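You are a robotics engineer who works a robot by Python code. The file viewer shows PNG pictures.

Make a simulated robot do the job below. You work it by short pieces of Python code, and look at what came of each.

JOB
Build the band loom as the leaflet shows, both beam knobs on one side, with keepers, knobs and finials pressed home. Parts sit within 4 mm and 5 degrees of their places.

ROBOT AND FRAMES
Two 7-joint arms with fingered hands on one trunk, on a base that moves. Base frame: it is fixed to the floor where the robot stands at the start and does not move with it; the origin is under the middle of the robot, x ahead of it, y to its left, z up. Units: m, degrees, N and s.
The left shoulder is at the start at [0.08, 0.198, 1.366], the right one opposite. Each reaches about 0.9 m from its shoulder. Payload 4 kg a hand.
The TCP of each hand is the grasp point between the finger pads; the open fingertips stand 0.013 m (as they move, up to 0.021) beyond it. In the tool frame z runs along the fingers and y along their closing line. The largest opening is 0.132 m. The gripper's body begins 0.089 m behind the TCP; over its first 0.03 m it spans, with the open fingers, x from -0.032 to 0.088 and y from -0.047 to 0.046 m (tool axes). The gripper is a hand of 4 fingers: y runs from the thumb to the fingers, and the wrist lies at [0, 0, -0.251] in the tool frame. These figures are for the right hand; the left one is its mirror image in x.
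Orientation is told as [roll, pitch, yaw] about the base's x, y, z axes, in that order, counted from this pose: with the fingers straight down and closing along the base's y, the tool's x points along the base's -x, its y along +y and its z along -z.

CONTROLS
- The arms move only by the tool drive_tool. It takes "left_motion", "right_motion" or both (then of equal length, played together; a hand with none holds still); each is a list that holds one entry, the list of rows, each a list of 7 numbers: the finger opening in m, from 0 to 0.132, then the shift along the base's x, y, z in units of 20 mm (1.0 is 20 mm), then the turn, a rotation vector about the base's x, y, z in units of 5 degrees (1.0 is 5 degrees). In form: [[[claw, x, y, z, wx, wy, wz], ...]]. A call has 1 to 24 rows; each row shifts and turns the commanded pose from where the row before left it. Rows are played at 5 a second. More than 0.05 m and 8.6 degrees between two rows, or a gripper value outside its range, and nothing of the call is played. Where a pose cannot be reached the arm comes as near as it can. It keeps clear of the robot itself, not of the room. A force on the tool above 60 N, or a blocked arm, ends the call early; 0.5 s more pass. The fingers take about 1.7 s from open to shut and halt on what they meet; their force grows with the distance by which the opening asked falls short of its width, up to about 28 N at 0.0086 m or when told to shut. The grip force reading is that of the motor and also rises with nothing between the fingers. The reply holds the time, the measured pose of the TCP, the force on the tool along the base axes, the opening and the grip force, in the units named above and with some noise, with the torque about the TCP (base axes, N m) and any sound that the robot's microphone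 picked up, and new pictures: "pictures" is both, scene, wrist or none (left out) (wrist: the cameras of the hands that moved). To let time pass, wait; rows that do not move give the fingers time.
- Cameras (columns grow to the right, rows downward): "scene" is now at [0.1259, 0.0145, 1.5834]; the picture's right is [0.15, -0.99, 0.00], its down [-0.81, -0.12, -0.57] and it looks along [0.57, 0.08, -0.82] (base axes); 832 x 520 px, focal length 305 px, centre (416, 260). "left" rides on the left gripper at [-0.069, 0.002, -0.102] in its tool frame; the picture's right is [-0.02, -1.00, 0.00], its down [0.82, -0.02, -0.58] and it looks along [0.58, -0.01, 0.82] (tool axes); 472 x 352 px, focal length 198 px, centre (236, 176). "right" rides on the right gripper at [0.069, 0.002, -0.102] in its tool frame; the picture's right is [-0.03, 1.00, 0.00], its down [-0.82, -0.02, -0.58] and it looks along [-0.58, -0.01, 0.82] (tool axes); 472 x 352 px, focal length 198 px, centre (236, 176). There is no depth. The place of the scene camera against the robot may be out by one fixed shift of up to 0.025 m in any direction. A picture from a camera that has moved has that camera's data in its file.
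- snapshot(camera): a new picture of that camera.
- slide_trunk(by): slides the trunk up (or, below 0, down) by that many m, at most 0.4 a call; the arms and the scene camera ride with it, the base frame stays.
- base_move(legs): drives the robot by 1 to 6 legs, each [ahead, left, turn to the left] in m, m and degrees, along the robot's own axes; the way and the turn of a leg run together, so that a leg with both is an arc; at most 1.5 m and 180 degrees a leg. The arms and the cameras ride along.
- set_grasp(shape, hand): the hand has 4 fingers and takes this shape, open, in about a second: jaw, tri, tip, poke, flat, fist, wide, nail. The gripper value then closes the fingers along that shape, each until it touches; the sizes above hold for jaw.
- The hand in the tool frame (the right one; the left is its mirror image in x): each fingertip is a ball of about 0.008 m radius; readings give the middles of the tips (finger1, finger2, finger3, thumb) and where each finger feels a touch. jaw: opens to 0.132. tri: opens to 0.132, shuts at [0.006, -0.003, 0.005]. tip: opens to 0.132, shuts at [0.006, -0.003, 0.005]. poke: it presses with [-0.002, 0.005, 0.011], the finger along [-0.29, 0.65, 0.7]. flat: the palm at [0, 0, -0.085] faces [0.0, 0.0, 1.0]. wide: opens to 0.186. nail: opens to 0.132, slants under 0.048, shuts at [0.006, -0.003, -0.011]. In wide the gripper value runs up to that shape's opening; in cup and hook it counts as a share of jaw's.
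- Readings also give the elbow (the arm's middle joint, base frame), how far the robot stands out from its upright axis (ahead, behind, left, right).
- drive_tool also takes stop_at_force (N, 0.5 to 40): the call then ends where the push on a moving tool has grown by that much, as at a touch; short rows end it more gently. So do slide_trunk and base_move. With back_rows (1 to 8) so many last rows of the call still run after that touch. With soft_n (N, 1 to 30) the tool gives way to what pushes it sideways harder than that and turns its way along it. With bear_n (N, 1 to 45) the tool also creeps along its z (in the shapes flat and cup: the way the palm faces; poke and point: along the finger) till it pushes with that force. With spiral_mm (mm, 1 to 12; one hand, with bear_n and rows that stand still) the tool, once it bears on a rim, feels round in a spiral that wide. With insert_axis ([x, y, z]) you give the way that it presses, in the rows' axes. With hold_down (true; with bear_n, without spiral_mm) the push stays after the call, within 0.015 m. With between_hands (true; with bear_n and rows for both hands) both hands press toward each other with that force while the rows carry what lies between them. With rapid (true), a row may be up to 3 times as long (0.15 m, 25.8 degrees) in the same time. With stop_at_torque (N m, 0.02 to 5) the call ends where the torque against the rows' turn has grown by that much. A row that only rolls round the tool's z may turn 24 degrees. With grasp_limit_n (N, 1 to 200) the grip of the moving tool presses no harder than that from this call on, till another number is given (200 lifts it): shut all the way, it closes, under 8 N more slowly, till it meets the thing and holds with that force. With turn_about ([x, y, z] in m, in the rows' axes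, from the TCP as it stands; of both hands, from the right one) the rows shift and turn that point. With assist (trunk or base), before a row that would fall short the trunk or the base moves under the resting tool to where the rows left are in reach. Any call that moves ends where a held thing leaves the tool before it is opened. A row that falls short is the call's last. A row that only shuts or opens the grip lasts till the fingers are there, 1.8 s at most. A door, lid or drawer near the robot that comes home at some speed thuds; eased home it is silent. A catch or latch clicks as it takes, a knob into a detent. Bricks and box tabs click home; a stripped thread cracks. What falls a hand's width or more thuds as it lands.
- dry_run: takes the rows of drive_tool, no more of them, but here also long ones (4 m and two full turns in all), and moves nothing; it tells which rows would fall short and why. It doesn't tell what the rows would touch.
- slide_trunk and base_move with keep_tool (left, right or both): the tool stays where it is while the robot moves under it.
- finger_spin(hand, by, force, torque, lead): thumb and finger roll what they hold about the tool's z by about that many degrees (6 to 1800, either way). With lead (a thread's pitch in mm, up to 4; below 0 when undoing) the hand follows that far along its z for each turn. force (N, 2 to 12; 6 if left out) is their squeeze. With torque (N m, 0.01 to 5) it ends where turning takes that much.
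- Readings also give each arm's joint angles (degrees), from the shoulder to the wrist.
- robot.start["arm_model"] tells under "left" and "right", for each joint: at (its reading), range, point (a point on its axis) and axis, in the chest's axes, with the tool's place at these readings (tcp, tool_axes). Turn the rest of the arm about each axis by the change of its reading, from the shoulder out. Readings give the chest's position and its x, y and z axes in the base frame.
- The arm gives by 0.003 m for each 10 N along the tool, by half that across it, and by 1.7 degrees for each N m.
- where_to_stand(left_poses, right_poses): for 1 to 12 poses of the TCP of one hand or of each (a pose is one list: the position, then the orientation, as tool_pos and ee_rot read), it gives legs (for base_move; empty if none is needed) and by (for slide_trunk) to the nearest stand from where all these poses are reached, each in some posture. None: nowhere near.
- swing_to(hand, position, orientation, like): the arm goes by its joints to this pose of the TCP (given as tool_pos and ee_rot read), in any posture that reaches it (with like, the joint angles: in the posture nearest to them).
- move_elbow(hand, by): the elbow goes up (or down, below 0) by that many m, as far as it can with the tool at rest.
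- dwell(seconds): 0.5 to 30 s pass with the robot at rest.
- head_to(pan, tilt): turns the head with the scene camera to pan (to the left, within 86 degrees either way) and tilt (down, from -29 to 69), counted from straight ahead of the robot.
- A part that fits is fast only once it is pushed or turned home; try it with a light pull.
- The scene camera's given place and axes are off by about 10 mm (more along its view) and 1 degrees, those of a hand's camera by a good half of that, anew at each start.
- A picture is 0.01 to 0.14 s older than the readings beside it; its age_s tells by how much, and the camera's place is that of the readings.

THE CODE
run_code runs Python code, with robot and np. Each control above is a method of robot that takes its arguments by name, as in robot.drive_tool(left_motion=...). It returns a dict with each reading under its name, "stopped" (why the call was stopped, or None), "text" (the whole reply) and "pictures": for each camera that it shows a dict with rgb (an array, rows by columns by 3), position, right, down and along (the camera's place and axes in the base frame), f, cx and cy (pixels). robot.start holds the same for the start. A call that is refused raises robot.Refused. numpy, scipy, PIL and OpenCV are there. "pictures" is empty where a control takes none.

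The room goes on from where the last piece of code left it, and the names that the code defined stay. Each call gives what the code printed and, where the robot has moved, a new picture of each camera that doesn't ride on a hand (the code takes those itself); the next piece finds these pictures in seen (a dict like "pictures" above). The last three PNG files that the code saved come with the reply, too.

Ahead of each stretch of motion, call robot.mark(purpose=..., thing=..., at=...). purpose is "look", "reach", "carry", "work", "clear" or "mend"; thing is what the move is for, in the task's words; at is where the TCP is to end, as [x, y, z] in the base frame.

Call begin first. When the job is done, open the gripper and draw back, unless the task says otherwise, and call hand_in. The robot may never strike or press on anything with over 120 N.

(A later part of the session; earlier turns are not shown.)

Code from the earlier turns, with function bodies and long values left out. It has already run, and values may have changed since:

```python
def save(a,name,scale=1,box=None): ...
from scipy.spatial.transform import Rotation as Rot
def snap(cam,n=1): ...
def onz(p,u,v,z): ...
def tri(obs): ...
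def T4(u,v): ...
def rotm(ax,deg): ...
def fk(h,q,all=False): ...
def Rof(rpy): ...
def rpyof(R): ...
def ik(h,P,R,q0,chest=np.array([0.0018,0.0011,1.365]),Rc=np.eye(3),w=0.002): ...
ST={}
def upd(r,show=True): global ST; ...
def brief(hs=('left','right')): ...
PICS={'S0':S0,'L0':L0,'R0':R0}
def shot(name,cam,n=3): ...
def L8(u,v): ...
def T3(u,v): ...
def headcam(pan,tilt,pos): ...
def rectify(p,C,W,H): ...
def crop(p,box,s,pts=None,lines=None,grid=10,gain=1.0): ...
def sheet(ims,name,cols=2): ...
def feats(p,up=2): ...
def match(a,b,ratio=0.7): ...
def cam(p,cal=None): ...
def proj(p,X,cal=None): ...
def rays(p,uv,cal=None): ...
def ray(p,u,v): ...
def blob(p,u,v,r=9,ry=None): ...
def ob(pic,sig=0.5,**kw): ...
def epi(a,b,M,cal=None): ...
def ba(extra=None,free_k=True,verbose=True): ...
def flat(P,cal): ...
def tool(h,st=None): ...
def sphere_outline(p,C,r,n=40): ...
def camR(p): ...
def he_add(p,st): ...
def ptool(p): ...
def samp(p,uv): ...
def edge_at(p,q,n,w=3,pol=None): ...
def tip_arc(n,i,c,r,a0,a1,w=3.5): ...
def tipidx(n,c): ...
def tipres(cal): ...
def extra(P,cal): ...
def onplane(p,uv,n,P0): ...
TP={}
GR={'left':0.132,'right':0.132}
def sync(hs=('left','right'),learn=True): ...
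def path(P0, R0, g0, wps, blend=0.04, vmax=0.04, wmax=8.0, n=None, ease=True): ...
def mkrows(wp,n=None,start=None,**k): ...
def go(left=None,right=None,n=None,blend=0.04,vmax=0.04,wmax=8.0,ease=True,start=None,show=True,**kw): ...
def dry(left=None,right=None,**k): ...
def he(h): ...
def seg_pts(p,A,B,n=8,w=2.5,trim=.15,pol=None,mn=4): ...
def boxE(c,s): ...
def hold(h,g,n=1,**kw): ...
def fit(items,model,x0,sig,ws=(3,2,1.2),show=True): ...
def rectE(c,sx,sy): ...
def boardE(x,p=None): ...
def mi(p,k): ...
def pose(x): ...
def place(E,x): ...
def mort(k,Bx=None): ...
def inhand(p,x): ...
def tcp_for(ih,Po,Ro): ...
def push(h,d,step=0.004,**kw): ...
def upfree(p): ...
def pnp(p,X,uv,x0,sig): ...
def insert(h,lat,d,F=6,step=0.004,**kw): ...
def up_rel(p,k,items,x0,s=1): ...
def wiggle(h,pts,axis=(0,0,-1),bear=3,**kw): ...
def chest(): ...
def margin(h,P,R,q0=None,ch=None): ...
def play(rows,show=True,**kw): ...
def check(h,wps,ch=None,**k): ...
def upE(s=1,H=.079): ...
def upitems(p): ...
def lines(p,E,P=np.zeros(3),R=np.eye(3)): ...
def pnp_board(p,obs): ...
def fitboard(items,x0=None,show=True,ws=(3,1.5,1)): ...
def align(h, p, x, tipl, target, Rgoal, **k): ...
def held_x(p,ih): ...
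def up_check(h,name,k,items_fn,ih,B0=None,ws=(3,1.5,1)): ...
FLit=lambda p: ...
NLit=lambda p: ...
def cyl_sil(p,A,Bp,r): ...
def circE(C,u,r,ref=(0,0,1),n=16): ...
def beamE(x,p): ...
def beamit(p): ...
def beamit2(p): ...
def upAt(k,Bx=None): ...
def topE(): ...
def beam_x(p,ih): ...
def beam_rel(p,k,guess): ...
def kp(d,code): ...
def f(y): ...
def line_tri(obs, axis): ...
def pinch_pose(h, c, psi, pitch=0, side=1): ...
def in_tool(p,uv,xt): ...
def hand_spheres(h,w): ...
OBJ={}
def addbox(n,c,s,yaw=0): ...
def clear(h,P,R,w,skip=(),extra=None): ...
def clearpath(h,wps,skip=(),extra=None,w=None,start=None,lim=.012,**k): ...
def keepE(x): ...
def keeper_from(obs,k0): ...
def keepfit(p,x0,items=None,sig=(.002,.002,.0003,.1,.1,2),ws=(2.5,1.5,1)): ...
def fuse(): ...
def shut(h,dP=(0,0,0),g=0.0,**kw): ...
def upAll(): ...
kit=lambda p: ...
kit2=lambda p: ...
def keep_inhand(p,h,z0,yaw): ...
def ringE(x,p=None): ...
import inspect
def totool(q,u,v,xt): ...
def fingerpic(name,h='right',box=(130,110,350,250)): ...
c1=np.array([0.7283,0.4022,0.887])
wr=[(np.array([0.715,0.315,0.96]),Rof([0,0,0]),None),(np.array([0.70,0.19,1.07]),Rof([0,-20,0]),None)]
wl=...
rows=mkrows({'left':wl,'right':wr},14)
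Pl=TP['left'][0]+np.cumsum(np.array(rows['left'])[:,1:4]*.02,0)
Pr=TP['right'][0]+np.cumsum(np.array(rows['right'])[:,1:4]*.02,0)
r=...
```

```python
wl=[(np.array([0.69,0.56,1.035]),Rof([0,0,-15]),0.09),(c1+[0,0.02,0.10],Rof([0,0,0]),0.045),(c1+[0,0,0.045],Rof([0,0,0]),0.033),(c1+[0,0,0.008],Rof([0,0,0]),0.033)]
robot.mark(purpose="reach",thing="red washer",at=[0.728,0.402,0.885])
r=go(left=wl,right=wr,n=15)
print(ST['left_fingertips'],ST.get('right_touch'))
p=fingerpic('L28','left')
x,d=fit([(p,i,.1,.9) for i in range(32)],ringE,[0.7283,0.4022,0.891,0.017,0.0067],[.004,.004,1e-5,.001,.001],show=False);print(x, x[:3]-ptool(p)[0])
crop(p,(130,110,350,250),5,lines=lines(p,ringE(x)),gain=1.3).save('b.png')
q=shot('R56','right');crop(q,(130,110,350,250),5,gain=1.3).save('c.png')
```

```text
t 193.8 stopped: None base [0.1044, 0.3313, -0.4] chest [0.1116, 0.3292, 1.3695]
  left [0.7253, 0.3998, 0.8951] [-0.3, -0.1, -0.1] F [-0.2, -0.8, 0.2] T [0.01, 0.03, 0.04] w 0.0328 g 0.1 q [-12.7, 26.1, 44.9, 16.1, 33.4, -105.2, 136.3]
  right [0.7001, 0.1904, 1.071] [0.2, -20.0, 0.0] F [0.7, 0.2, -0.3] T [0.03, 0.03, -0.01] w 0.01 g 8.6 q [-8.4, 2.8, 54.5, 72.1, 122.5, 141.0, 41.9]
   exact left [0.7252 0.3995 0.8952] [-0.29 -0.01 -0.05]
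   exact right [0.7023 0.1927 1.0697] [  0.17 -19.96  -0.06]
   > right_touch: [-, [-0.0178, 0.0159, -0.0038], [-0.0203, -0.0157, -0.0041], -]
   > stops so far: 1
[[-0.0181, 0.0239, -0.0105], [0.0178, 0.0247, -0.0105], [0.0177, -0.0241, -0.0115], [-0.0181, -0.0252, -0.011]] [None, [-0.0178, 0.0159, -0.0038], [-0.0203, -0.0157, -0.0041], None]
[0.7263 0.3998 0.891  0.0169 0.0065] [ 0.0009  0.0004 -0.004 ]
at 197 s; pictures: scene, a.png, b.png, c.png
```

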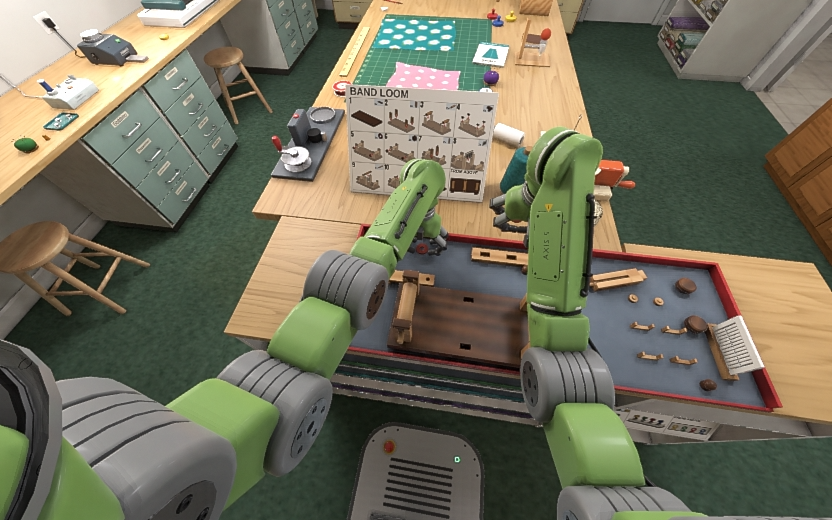

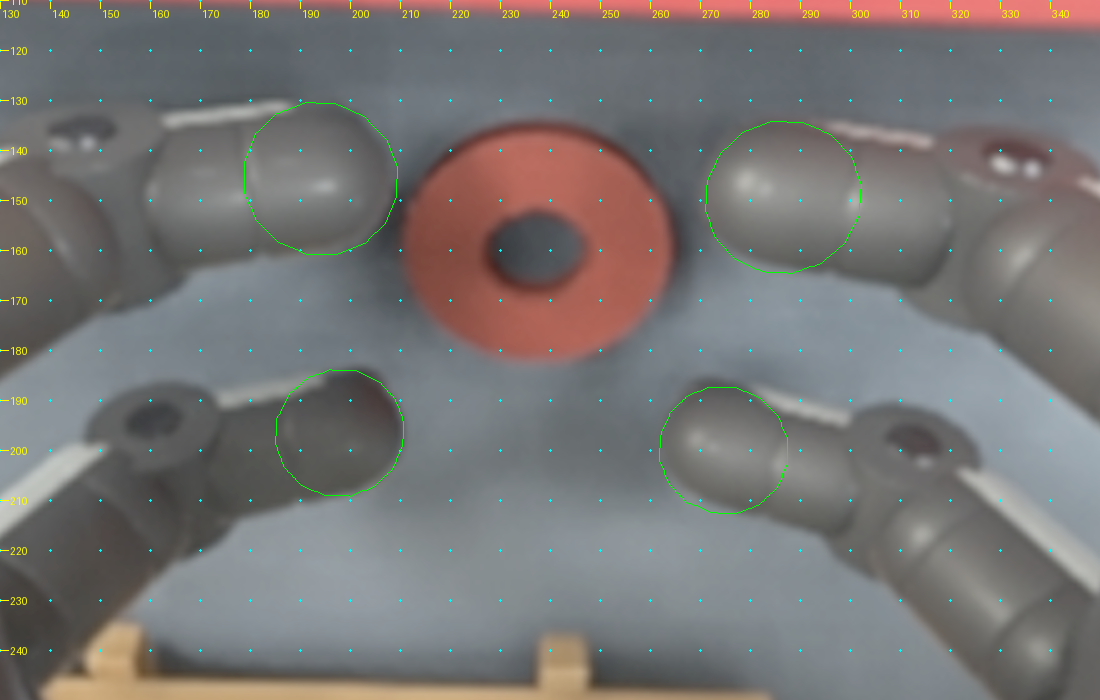

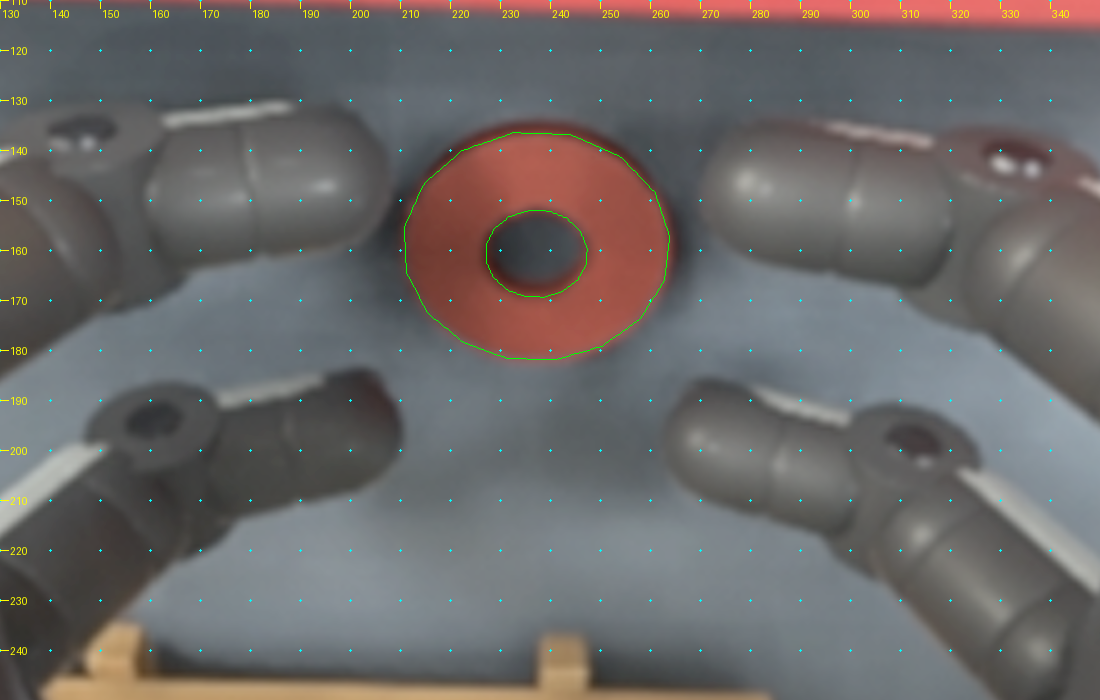

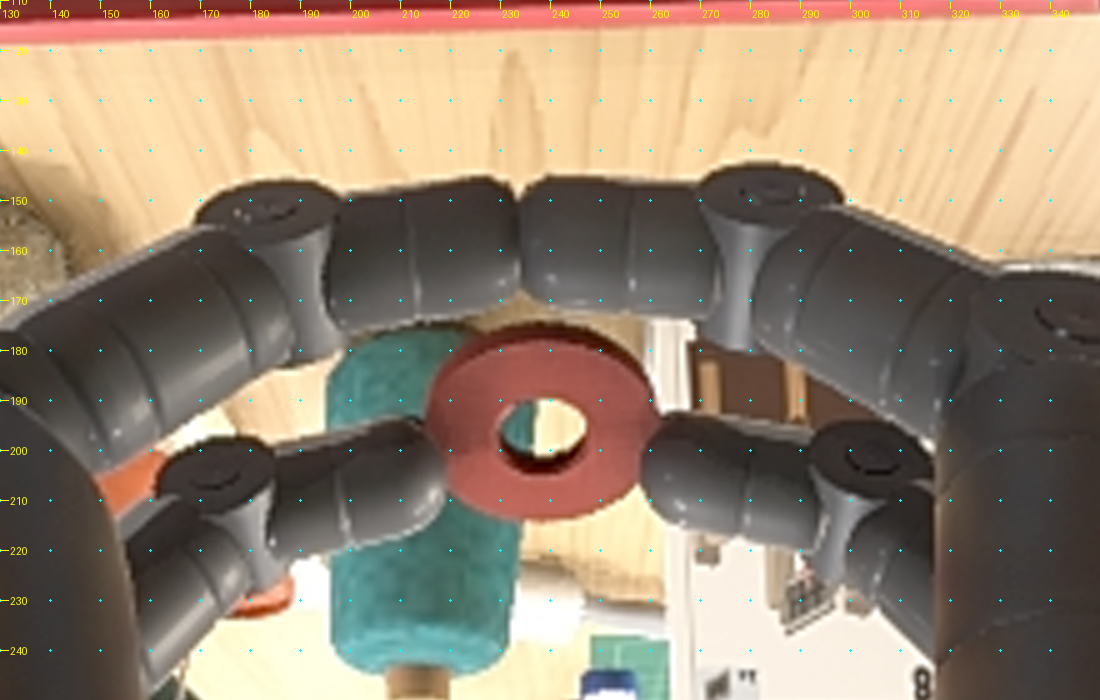

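```python
r=play({'right':[[0.0,0,0,0.05,0,0,0]]},grasp_limit_n=4.5)
r=play({'left':[[0.033,0.04,0.02,-0.25,0,0,0],[0.033,0,0,-0.2,0,0,0],[0.033,0,0,-0.08,0,0,0],[0.033,0,0,0,0,0,0]]},bear_n=3)
tl=lambda h:ST.get(h+'_touch') and any(t is not None for t in ST[h+'_touch'])
if not tl('left'): r=play({'left':[[0.033,0,0,0,0,0,0]]*3},bear_n=3)
print(ST['left_fingertips'])
if tl('left'):
    for k in range(4):
        r=play({'left':[[0.0,0,0,0,0,0,0]]*(6 if k==0 else 3)},bear_n=3,grasp_limit_n=5)
        print(ST['left_fingertips'])
        if ST['left_grip_force']>3: break
p=shot('L29','left',1);q=shot('R57','right',1)
sheet([crop(p,(160,110,320,230),5,gain=1.3),crop(q,(160,130,320,250),5,gain=1.3)],'a.png')
```

```text
t 199.3 stopped: None base [0.1044, 0.3313, -0.4] chest [0.1118, 0.3291, 1.3694]
  right [0.7003, 0.1915, 1.0716] [0.2, -20.0, 0.0] F [-0.1, -0.3, 0.3] T [-0.03, 0.0, -0.02] w 0.0104 g 5.0 q [-8.4, 3.0, 54.6, 71.9, 122.4, 141.2, 41.7]
   exact right [0.7011 0.1913 1.0717] [  0.12 -20.03  -0.05]
   > right_touch: [-, [-0.0184, 0.0168, -0.0037], [-0.0199, -0.0163, -0.0032], -]
   > stops so far: 1
t 200.5 stopped: None base [0.1044, 0.3313, -0.4] chest [0.1117, 0.3305, 1.3707]
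  left [0.7276, 0.4025, 0.8839] [-0.3, -0.2, -0.1] F [-0.8, 0.3, 6.5] T [0.02, 0.07, 0.0] w 0.033 g 0.1 q [-12.7, 27.8, 41.8, 15.9, 32.2, -102.8, 135.1]
   exact left [0.7283 0.3992 0.8845] [-0.22 -0.15 -0.03]
   > left_touch: [[-0.0175, 0.0204, -0.0032], [0.0185, 0.0204, -0.0031], [0.0188, -0.02, -0.0027], [-0.018, -0.0241, -0.0023]]
   > right_touch: [-, [-0.0175, 0.0162, -0.0049], [-0.0206, -0.0159, -0.0041], -]
   > stops so far: 1
[[-0.0181, 0.0239, -0.0105], [0.0178, 0.0247, -0.0105], [0.0177, -0.0241, -0.0115], [-0.0181, -0.0252, -0.011]]
t 202.6 stopped: None base [0.1044, 0.3313, -0.4] chest [0.1123, 0.3301, 1.37]
  left [0.7274, 0.4026, 0.8839] [-0.3, -0.1, -0.1] F [0.5, -0.5, 2.6] T [0.03, 0.0, 0.03] w 0.012 g 5.1 q [-12.7, 27.4, 42.3, 15.8, 32.4, -103.0, 135.2]
   exact left [0.7281 0.3993 0.8846] [-0.27 -0.07 -0.01]
   > left_mean force: [0.16, 0.06, 3.47]
   > left_touch: [[-0.0142, 0.0085, -0.0036], [0.014, 0.01, -0.0039], [0.0142, -0.0087, -0.0046], [-0.0138, -0.0086, -0.0036]]
   > right_mean force: [-0.03, 0.04, 0.09]
   > right_touch: [-, [-0.018, 0.0162, -0.0042], [-0.02, -0.0167, -0.0039], -]
   > stops so far: 1
[[-0.0178, 0.0135, -0.0119], [0.0186, 0.014, -0.0109], [0.018, -0.014, -0.011], [-0.0182, -0.0136, -0.0106]]
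at 203 s; pictures: scene, a.png
```

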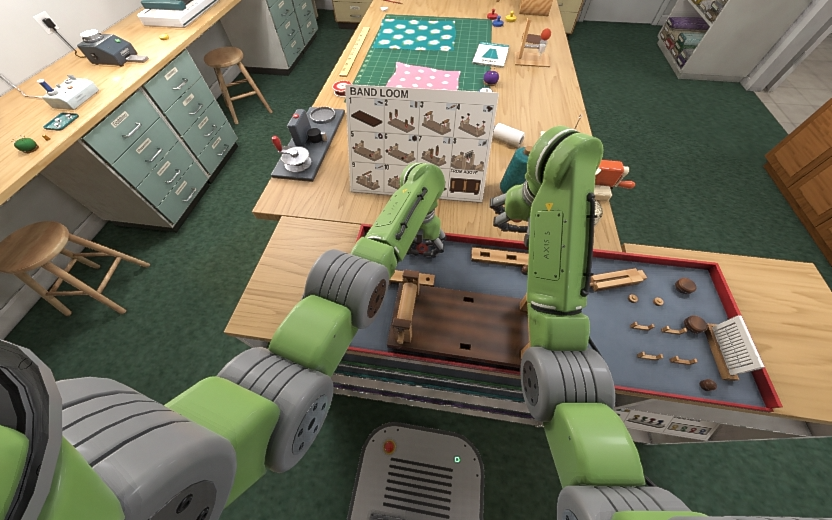

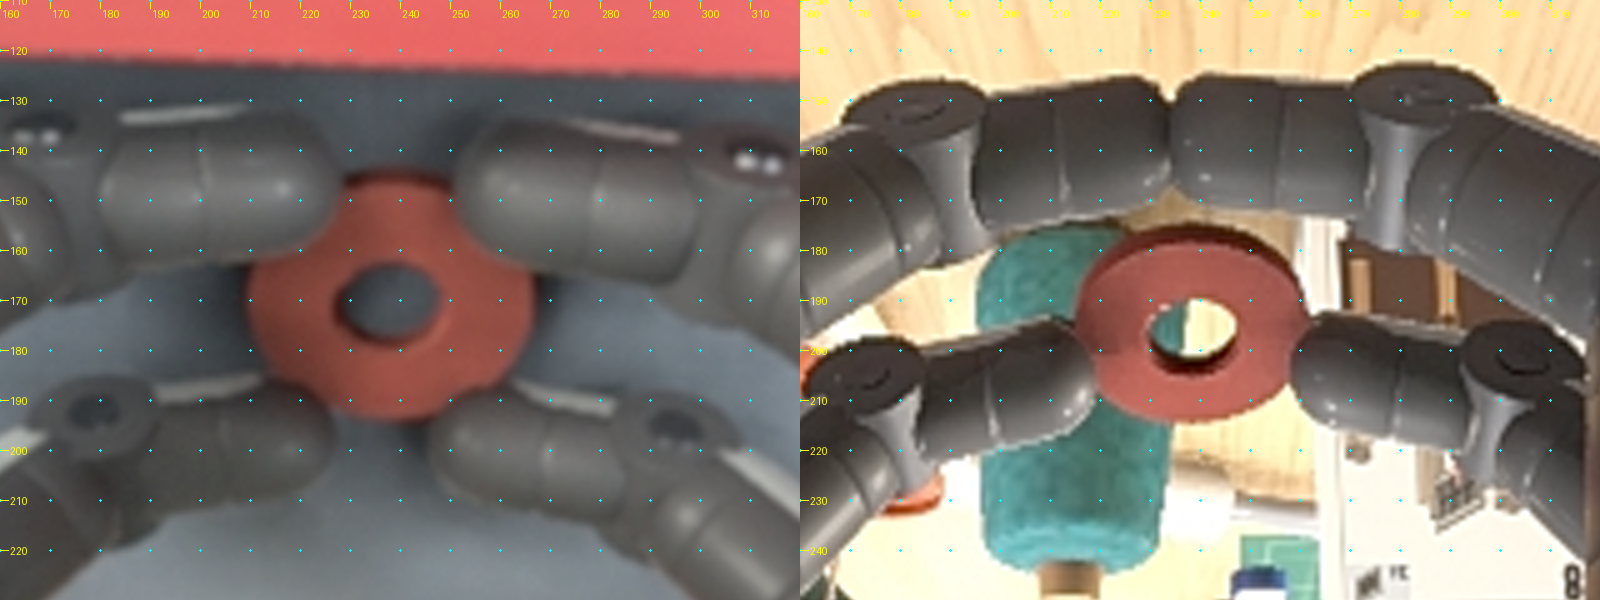

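```python
robot.mark(purpose="carry",thing="red washers",at=[0.754,0.471,1.15])
r=play({'left':[[0.0,0,0,z,0,0,0] for z in(0.08,0.15,0.3,0.4,0.5)]})
p=shot('L30','left',1);crop(p,(160,110,320,230),5,gain=1.3).save('a.png')
wl=[(np.array([0.728,0.42,1.0]),Rof([0,-10,0]),None),(np.array([0.745,0.46,1.11]),Rof([0,-55,0]),None),(np.array([0.754,0.471,1.15]),Rof([0,-90,0]),None)]
wr=[(np.array([0.754,0.191,1.135]),Rof([0,-90,0]),None)]
dry(left=wl,right=wr)
check('left',wl);check('right',wr)
```

```text
t 204.5 stopped: None base [0.1044, 0.3313, -0.4] chest [0.1124, 0.3301, 1.37]
  left [0.7266, 0.4006, 0.9111] [-0.3, -0.2, -0.1] F [0.3, 0.0, -0.8] T [0.0, 0.01, 0.0] w 0.012 g 5.2 q [-12.7, 25.5, 48.3, 15.2, 34.6, -107.7, 137.5]
   exact left [0.7285 0.4006 0.9119] [-0.2  -0.13 -0.03]
   > left_touch: [[-0.014, 0.0076, -0.0038], [0.0139, 0.0076, -0.0043], [0.0128, -0.009, -0.0033], [-0.0142, -0.0096, -0.004]]
   > right_touch: [-, [-0.0182, 0.016, -0.0043], [-0.0199, -0.0158, -0.0036], -]
   > stops so far: 1
14 rows; every row is in reach
left fingertips at the last pose, as now bent (base frame): [[0.742, 0.485, 1.168], [0.742, 0.485, 1.132], [0.742, 0.457, 1.132], [0.742, 0.457, 1.168]]
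right fingertips at the last pose, as now bent (base frame): [[0.742, 0.195, 1.117], [0.741, 0.212, 1.153], [0.741, 0.17, 1.153], [0.742, 0.183, 1.117]]
check left 14 rows, worst error 0.0 wrist margin 32 end q [-10. -30.  53.  86. -22. -25. 123.]
check right 10 rows, worst error 0.0 wrist margin 13 end q [-11. -11.  19. 106. 147.  30. 105.]
at 205 s; pictures: scene, a.png
```

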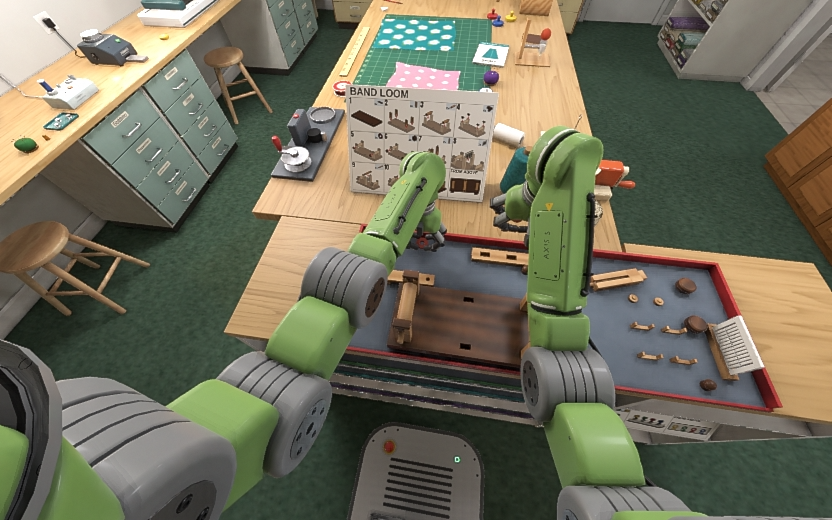

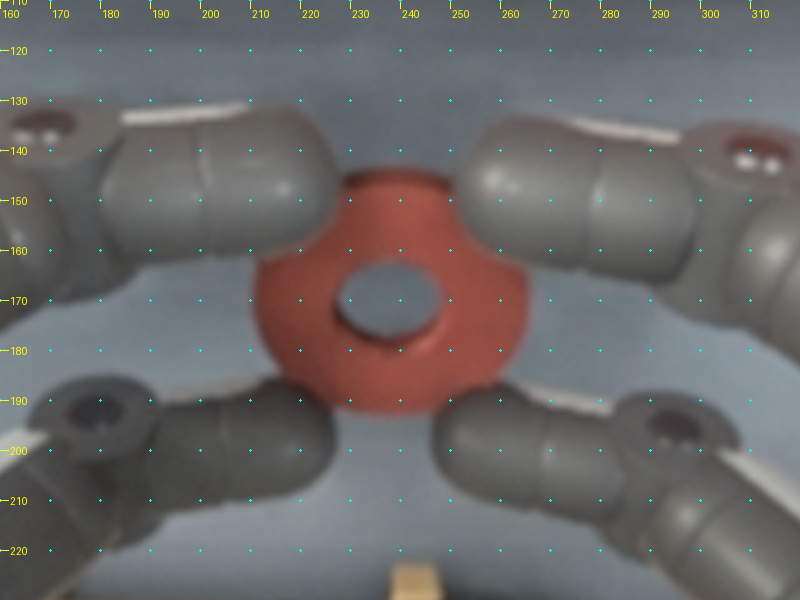

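```python
wl[-1]=(np.array([0.765,0.471,1.15]),Rof([0,-90,0]),None)
wr=[(np.array([0.765,0.191,1.132]),Rof([0,-90,0]),None)]
r=go(left=wl,right=wr,n=16)
p=shot('L31','left',1);q=shot('R58','right',1)
sheet([crop(p,(0,0,472,352),1.7,grid=0),crop(q,(0,0,472,352),1.7,grid=0)],'a.png')
print(ST['left_elbow'],ST['right_elbow'],ST['stands out'])
```

```text
t 211.1 stopped: None base [0.1044, 0.3313, -0.4] chest [0.1101, 0.3305, 1.3651]
  left [0.7631, 0.4721, 1.149] [-44.2, -89.8, 44.2] F [0.0, 1.1, -0.4] T [-0.01, -0.01, -0.01] w 0.0112 g 4.8 q [-9.3, -30.5, 58.1, 80.9, -22.3, -24.1, 123.1]
  right [0.7628, 0.1916, 1.1323] [-56.7, -89.6, 56.8] F [0.0, -0.5, 0.4] T [0.01, 0.0, -0.01] w 0.0002 g 1.4 q [-10.9, -10.0, 19.9, 104.4, 148.3, 30.6, 103.6]
   exact left [0.7637 0.4701 1.1506] [-62.48 -89.73  62.45]
   exact right [0.7638 0.1909 1.1332] [-56.41 -89.65  56.41]
   > left_touch: [[-0.0138, 0.0087, -0.0041], [0.0142, 0.008, -0.0042], [0.0139, -0.0079, -0.0042], [-0.0141, -0.0085, -0.0038]]
   > heard: thud
   > stops so far: 1
[0.2141, 0.5232, 1.0894] [0.2209, 0.1411, 1.0409] [0.655, 0.275, 0.276, 0.277]
at 211 s; pictures: scene, a.png
```

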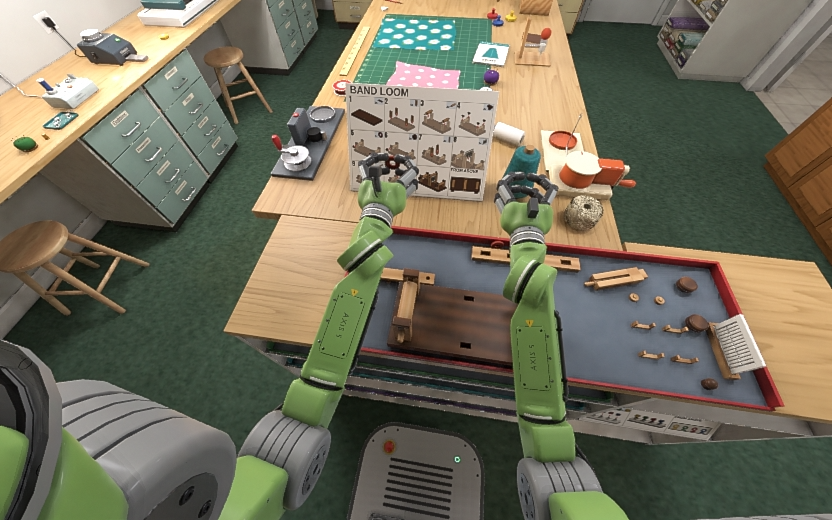

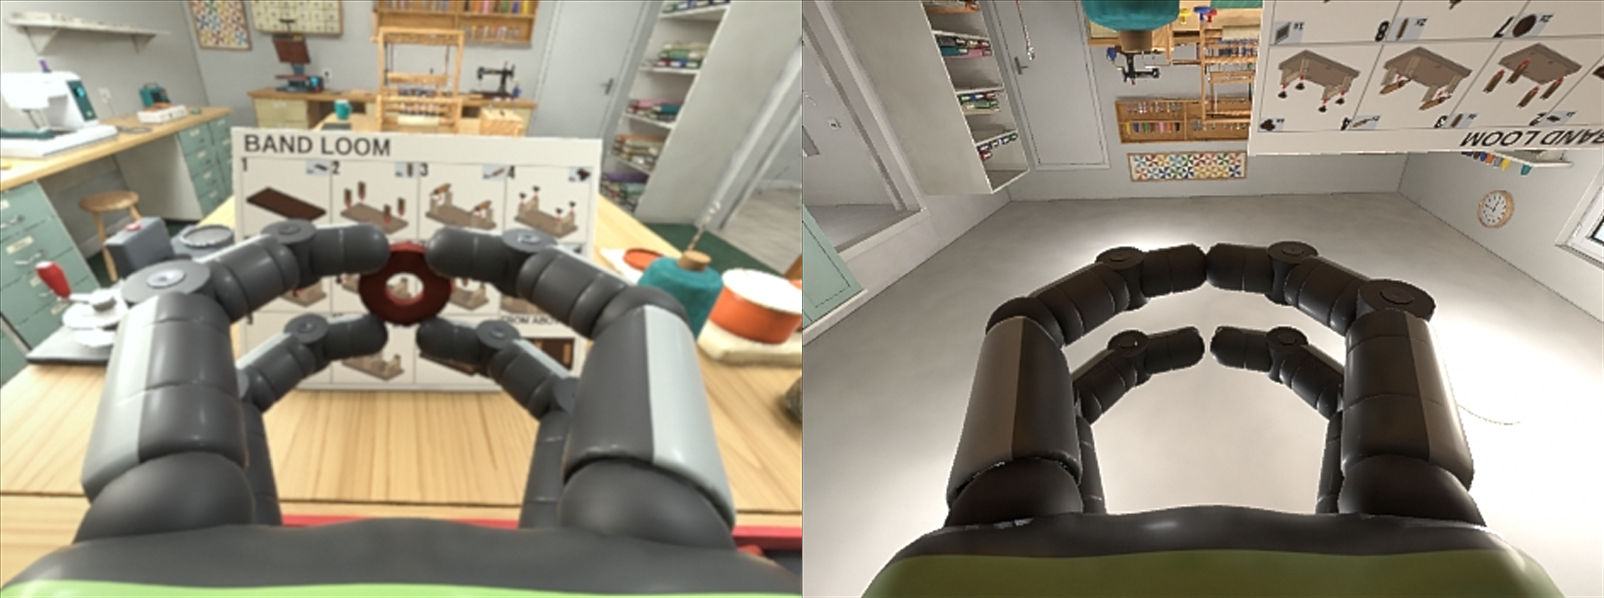

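```python
s=shot('S21','scene',4)
crop(s,(455,220,545,280),12,gain=1.4).save('a.png')
print(onz(s,497,243,0.905),onz(s,497,243,0.89))
crop(PICS['R41'],(0,30,220,200),5,gain=1.2).save('b.png')
```

```text
[0.7619 0.1995 0.905 ] [0.7734 0.1964 0.89  ]
at 211 s; pictures: a.png, b.png
```

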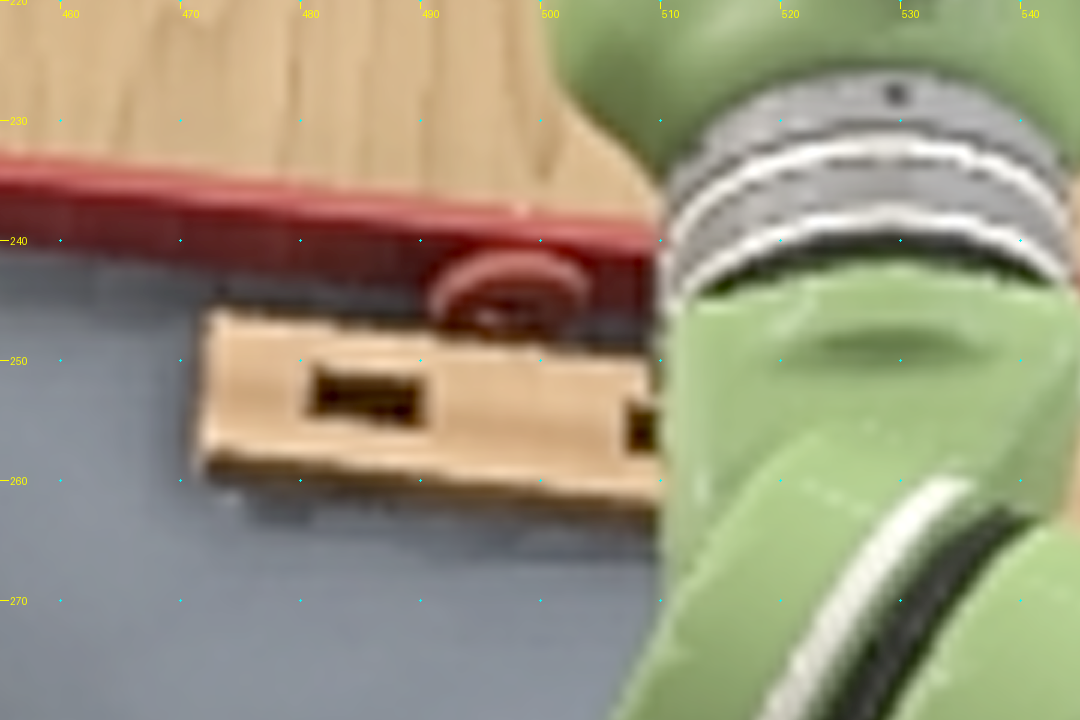

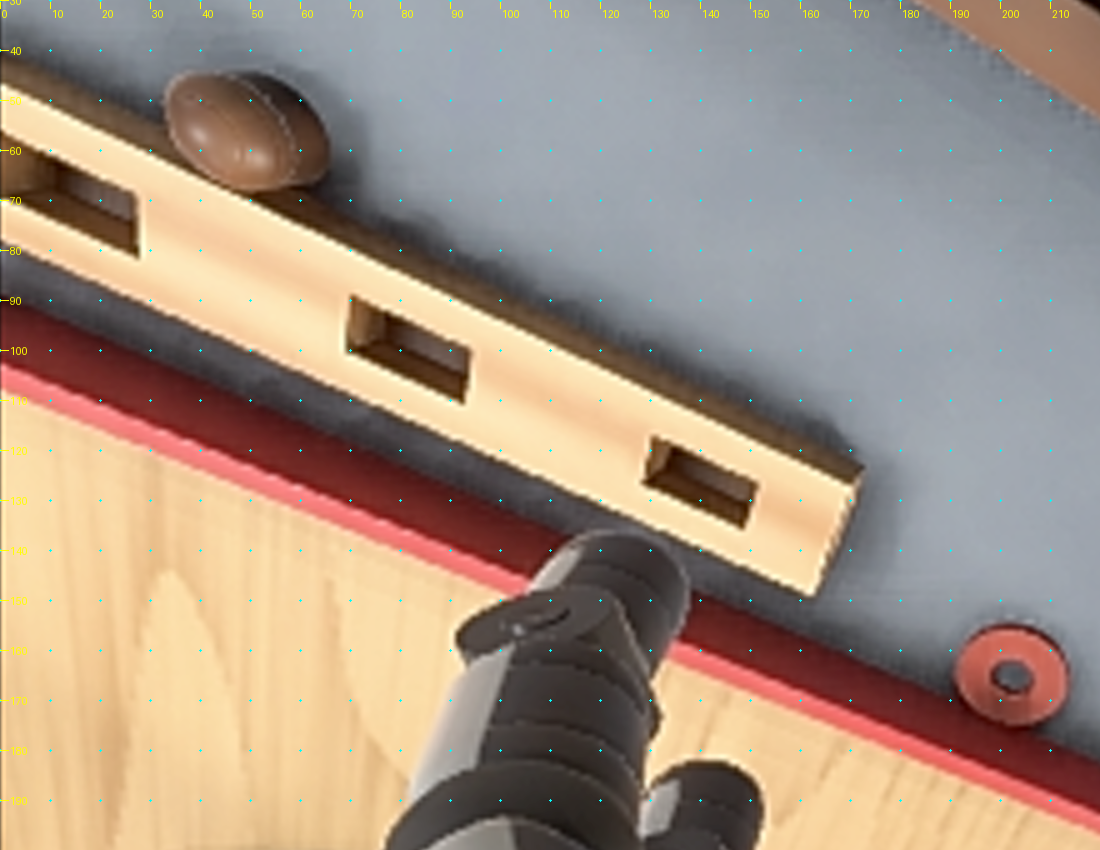

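```python
p=shot('L32','left',2)
def ringT(x,p):
    P,R=ptool(p);Rw=R@Rot.from_rotvec(np.radians([x[3],x[4],0])).as_matrix();C=P+R@x[:3]
    return circE(C,Rw[:,2],0.0169,ref=Rw[:,0])+circE(C,Rw[:,2],0.0066,ref=Rw[:,0])
ims=[]
for k in('L29','L30','L31','L32'):
    q=PICS[k];ims.append(crop(q,(200,135,280,205),9,lines=lines(q,ringT(np.array([0,0,-.006,0,0]),q)),gain=1.4))
sheet(ims,'a.png')
```

```text
at 211 s; pictures: a.png
```

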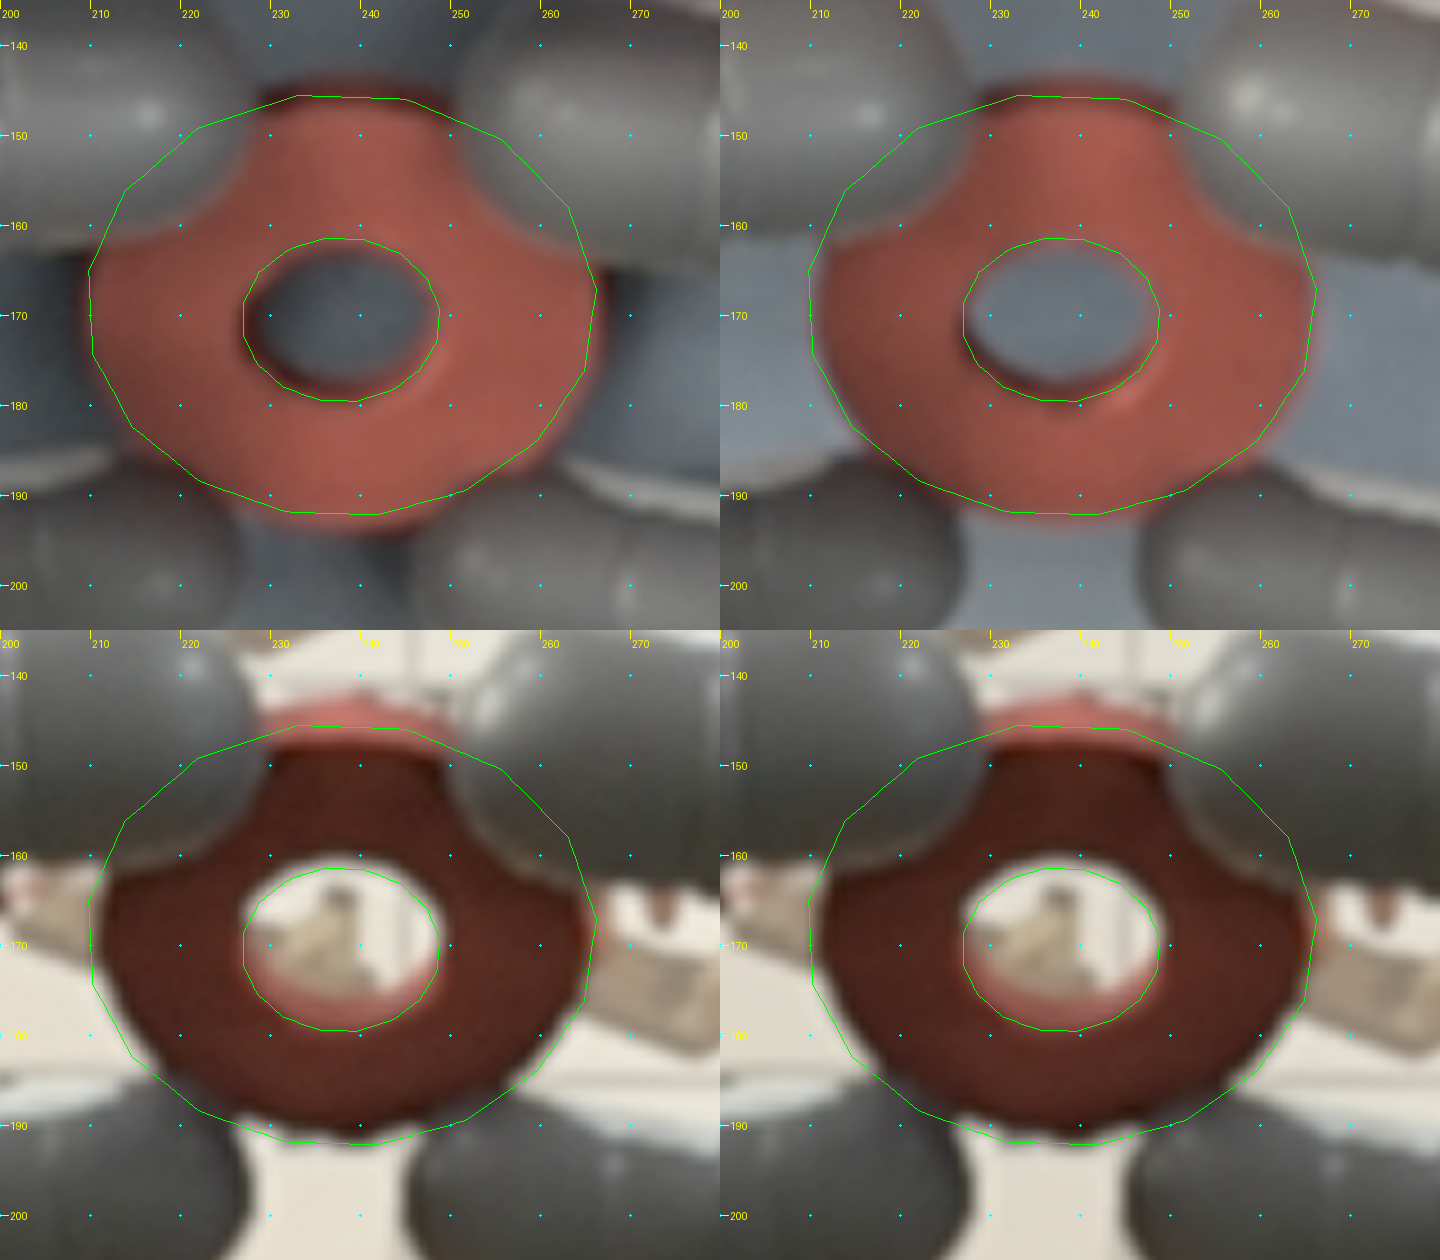

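```python
robot.mark(purpose="mend",thing="red washer",at=[0.727,0.203,0.912])
r=robot.set_grasp(shape='jaw',hand='right');upd(r,False);GR['right']=ST['right_gripper_width'];sync(learn=False);fuse()
wr=[(np.array([0.735,0.2,1.06]),Rof([0,-30,0]),0.08),(np.array([0.727,0.203,0.99]),Rof([0,0,0]),0.052),(np.array([0.727,0.203,0.955]),Rof([0,0,0]),0.052)]
clearpath('right',wr);dry(right=wr)
r=go(right=wr,grasp_limit_n=200)
q=shot('R59','right');u,v=proj(q,[[0.746,0.203,0.903]])[0]
crop(q,(u-50,v-40,u+50,v+40),12,gain=1.5).save('a.png');save(q['rgb'],'b.png',2)
```

```text
clearance right {}
14 rows; every row is in reach
right fingertips at the last pose, as now bent (base frame): [[0.709, 0.277, 0.948], [0.745, 0.275, 0.948], [0.744, 0.128, 0.948], [0.708, 0.13, 0.949]]
t 215.6 stopped: None base [0.1043, 0.3313, -0.4] chest [0.1115, 0.3306, 1.3709]
  right [0.7265, 0.2026, 0.9549] [-0.1, -0.2, -0.1] F [0.2, 0.7, -0.8] T [-0.01, -0.03, -0.05] w 0.0525 g 0.1 q [-8.0, 26.4, 32.1, 46.4, 131.5, 131.9, 49.3]
   exact right [0.7271 0.202  0.9547] [-0.11 -0.3  -0.06]
   > left_touch: [[-0.0137, 0.0076, -0.004], [0.0136, 0.0081, -0.0042], [0.0139, -0.008, -0.0044], [-0.0144, -0.0095, -0.0042]]
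   > stops so far: 1
at 216 s; pictures: scene, a.png, b.png
```

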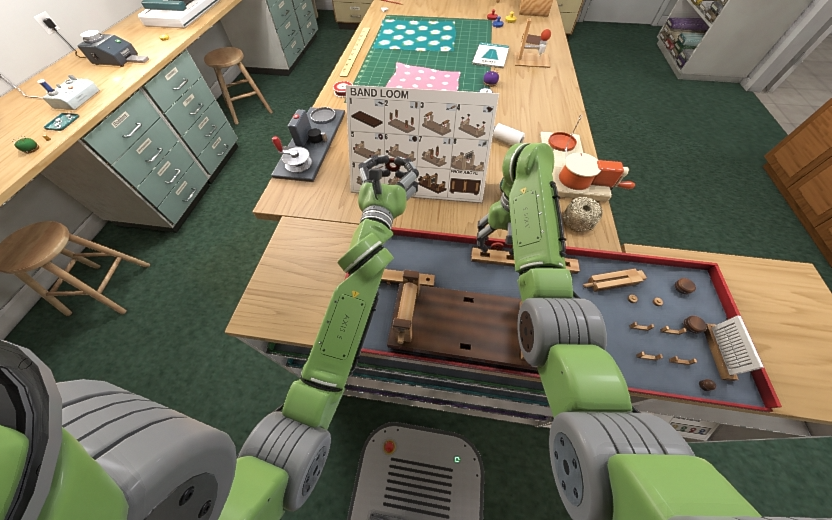

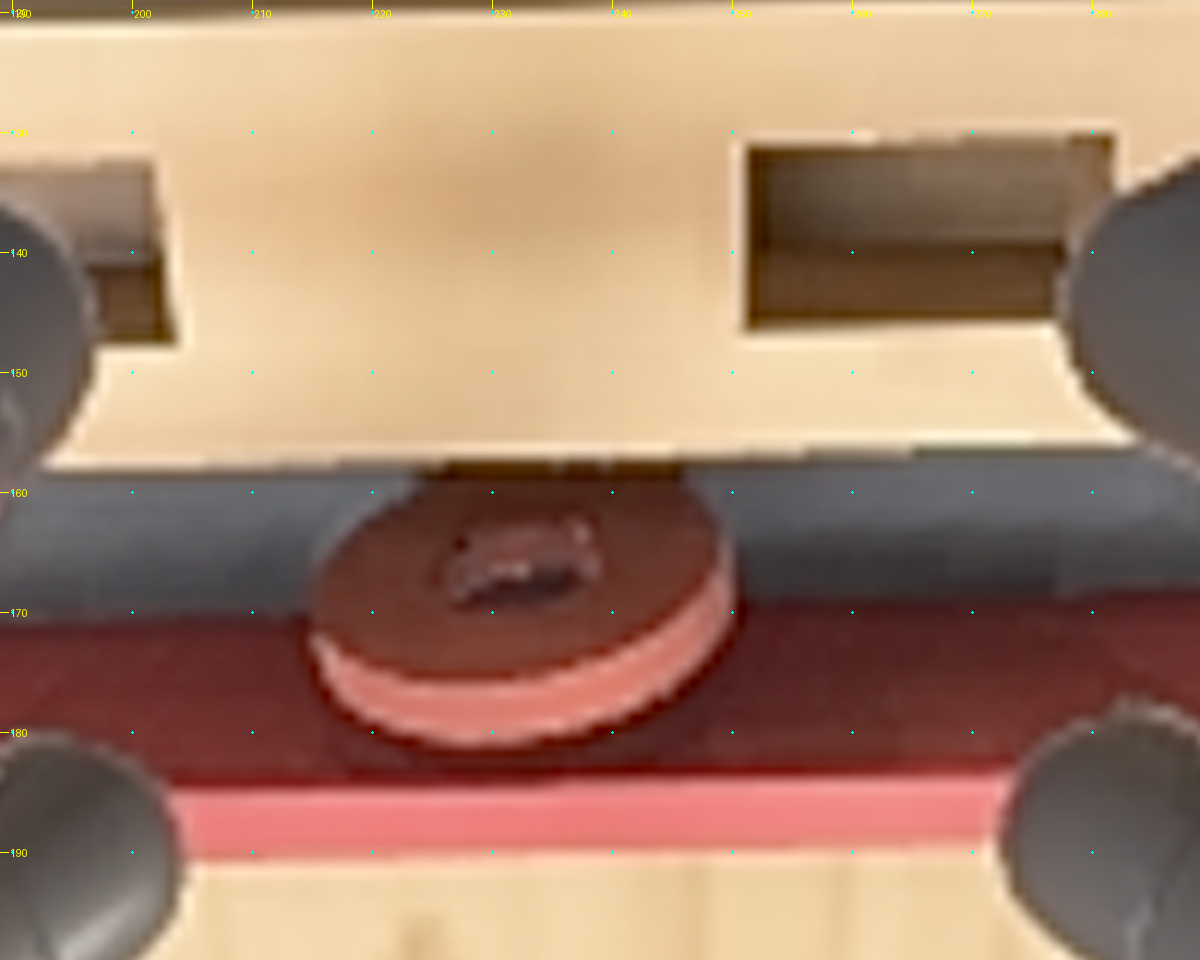

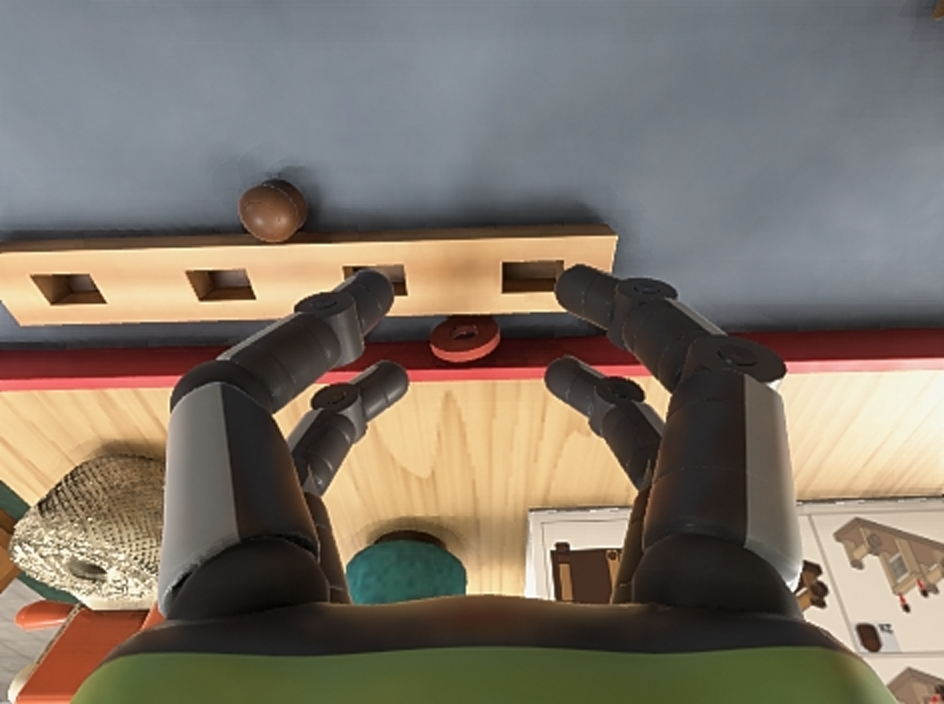

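```python
q=PICS['R59']
def washE(x,p=None):
    # x: centre xyz, yaw, lean, thickness ; normal n points to +x
    n=rotm([0,0,1],x[3])@rotm([0,1,0],x[4])@np.array([1,0,0.]);C=np.array(x[:3])
    return circE(C-n*x[5]/2,n,0.017)+circE(C+n*x[5]/2,n,0.017)+circE(C-n*x[5]/2,n,0.0066)
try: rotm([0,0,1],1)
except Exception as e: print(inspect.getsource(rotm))
x0=[0.753,0.199,0.904,8,0,0.005]
it=[(q,i%16,.1,.9) for i in range(-6,7)]+[(q,16+i%16,.1,.9) for i in range(-3,4)]
x,d=fit(it,washE,x0,[.004,.003,.0003,10,10,.001],ws=(3,2,1.5,1.2))
u,v=proj(q,[x[:3]])[0]
crop(q,(u-30,v-22,u+30,v+22),18,gain=1.6,lines=lines(q,washE(x))).save('a.png');xw=x
print('rack far top edge',onz(q,210,157.6,.9015),onz(q,260,156.5,.9015),'rack near top edge',onz(q,230,120.3,.9015))
print('rim foot',onz(q,205,170.8,.887),onz(q,265,169,.887),'rim top inner',onz(q,210,184.6,.912),onz(q,260,183.5,.912),'outer',onz(q,235,190,.912))
s=PICS['S21'];crop(s,(480,230,520,260),25,gain=1.4,lines=lines(s,washE(x))).save('b.png')
```

```text
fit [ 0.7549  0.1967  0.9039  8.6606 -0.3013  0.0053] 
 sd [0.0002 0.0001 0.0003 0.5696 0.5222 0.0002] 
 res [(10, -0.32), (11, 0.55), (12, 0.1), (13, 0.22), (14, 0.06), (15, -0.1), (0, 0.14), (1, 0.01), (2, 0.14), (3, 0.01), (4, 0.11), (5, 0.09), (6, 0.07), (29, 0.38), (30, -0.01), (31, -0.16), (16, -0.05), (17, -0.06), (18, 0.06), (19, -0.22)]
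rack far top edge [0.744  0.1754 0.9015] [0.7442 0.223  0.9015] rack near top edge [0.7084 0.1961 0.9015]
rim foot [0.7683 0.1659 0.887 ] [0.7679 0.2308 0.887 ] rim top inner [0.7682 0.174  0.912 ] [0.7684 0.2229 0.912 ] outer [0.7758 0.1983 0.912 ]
at 216 s; pictures: a.png, b.png
```

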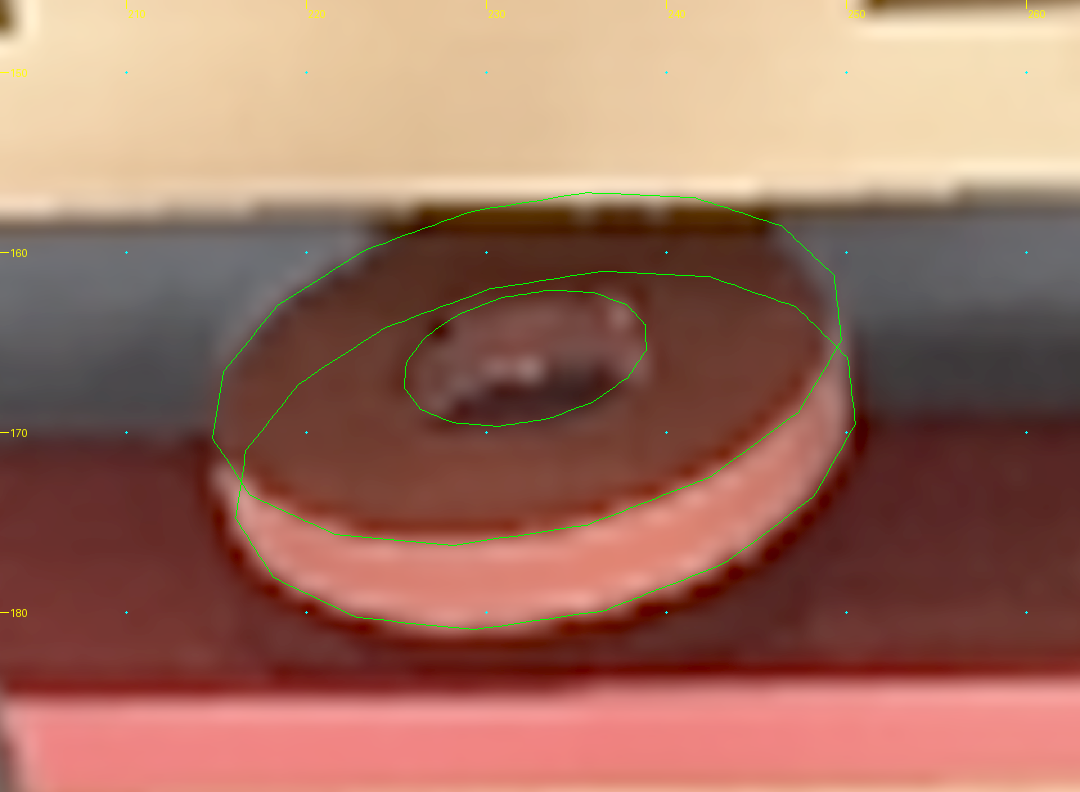

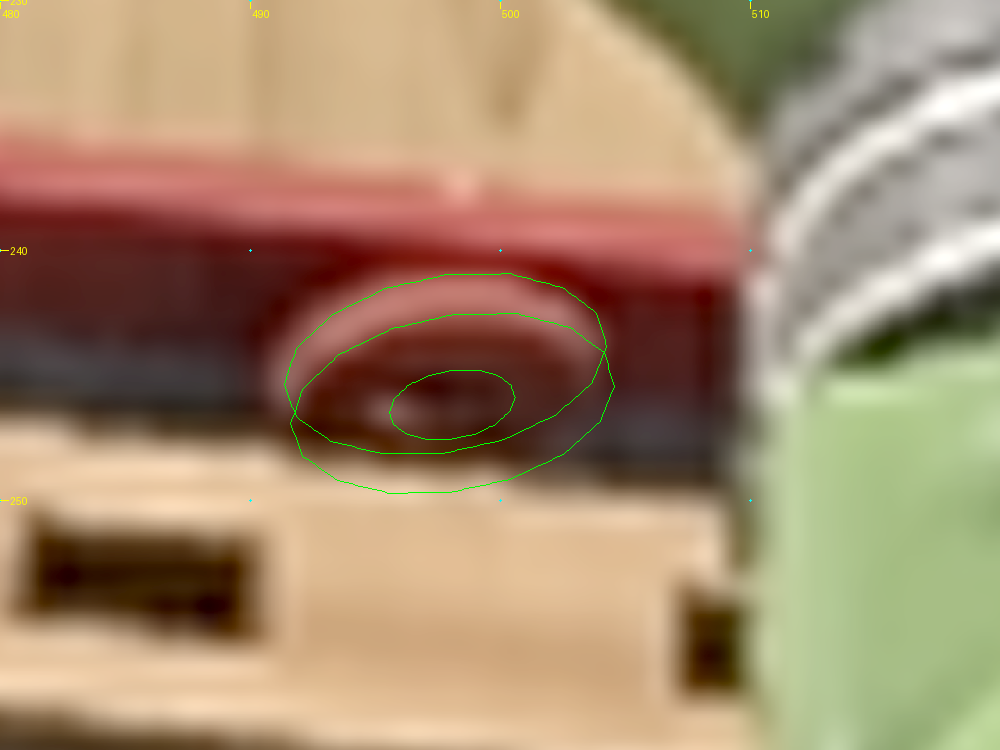

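```python
fuse()
OBJ['rack']=(np.array([0.7262,0.124,0.894]),np.array([0.018,0.141,0.0075]),np.eye(3));OBJ['farrim']=(np.array([0.7718,0.1,0.8995]),np.array([0.0037,0.5,0.0125]),np.eye(3))
off=ptool(PICS['R59'])[0]-np.array(ST['right_tool_pos']);print(off)
Rw=Rof([0,14,6.5]);cw=np.array([0.7549,0.1967,0.905])
Pg,_=pinch_pose('right',cw,Rw,side=-1);print(Pg)
wr=[(Pg+[0,0,0.024],Rw,0.042),(Pg,Rw,0.042)]
clearpath('right',wr);dry(right=wr);check('right',wr)
```

```text
[ 0.0006 -0.0006 -0.0002]
[0.7387 0.1949 0.9142]
clearance right {'floor': 10.0, 'farrim': -1.5, 'rack': 0.2}
4 rows; right hand would fall short: row 4 (row 4: the arm is stretched; short by 0.012 m and 0.0 degrees; the last pose is in reach with the trunk moved by -0.05 m; with assist the robot looks for a place from which the rows are in reach)
right fingertips at the last pose, as now bent (base frame): [[0.716, 0.227, 0.913], [0.751, 0.23, 0.905], [0.758, 0.163, 0.905], [0.724, 0.159, 0.913]]
check right 4 rows, worst error 2.3 wrist margin 20 end q [ -7.  71. -12.  19. 144. 111.  54.]
at 216 s; pictures: scene
```

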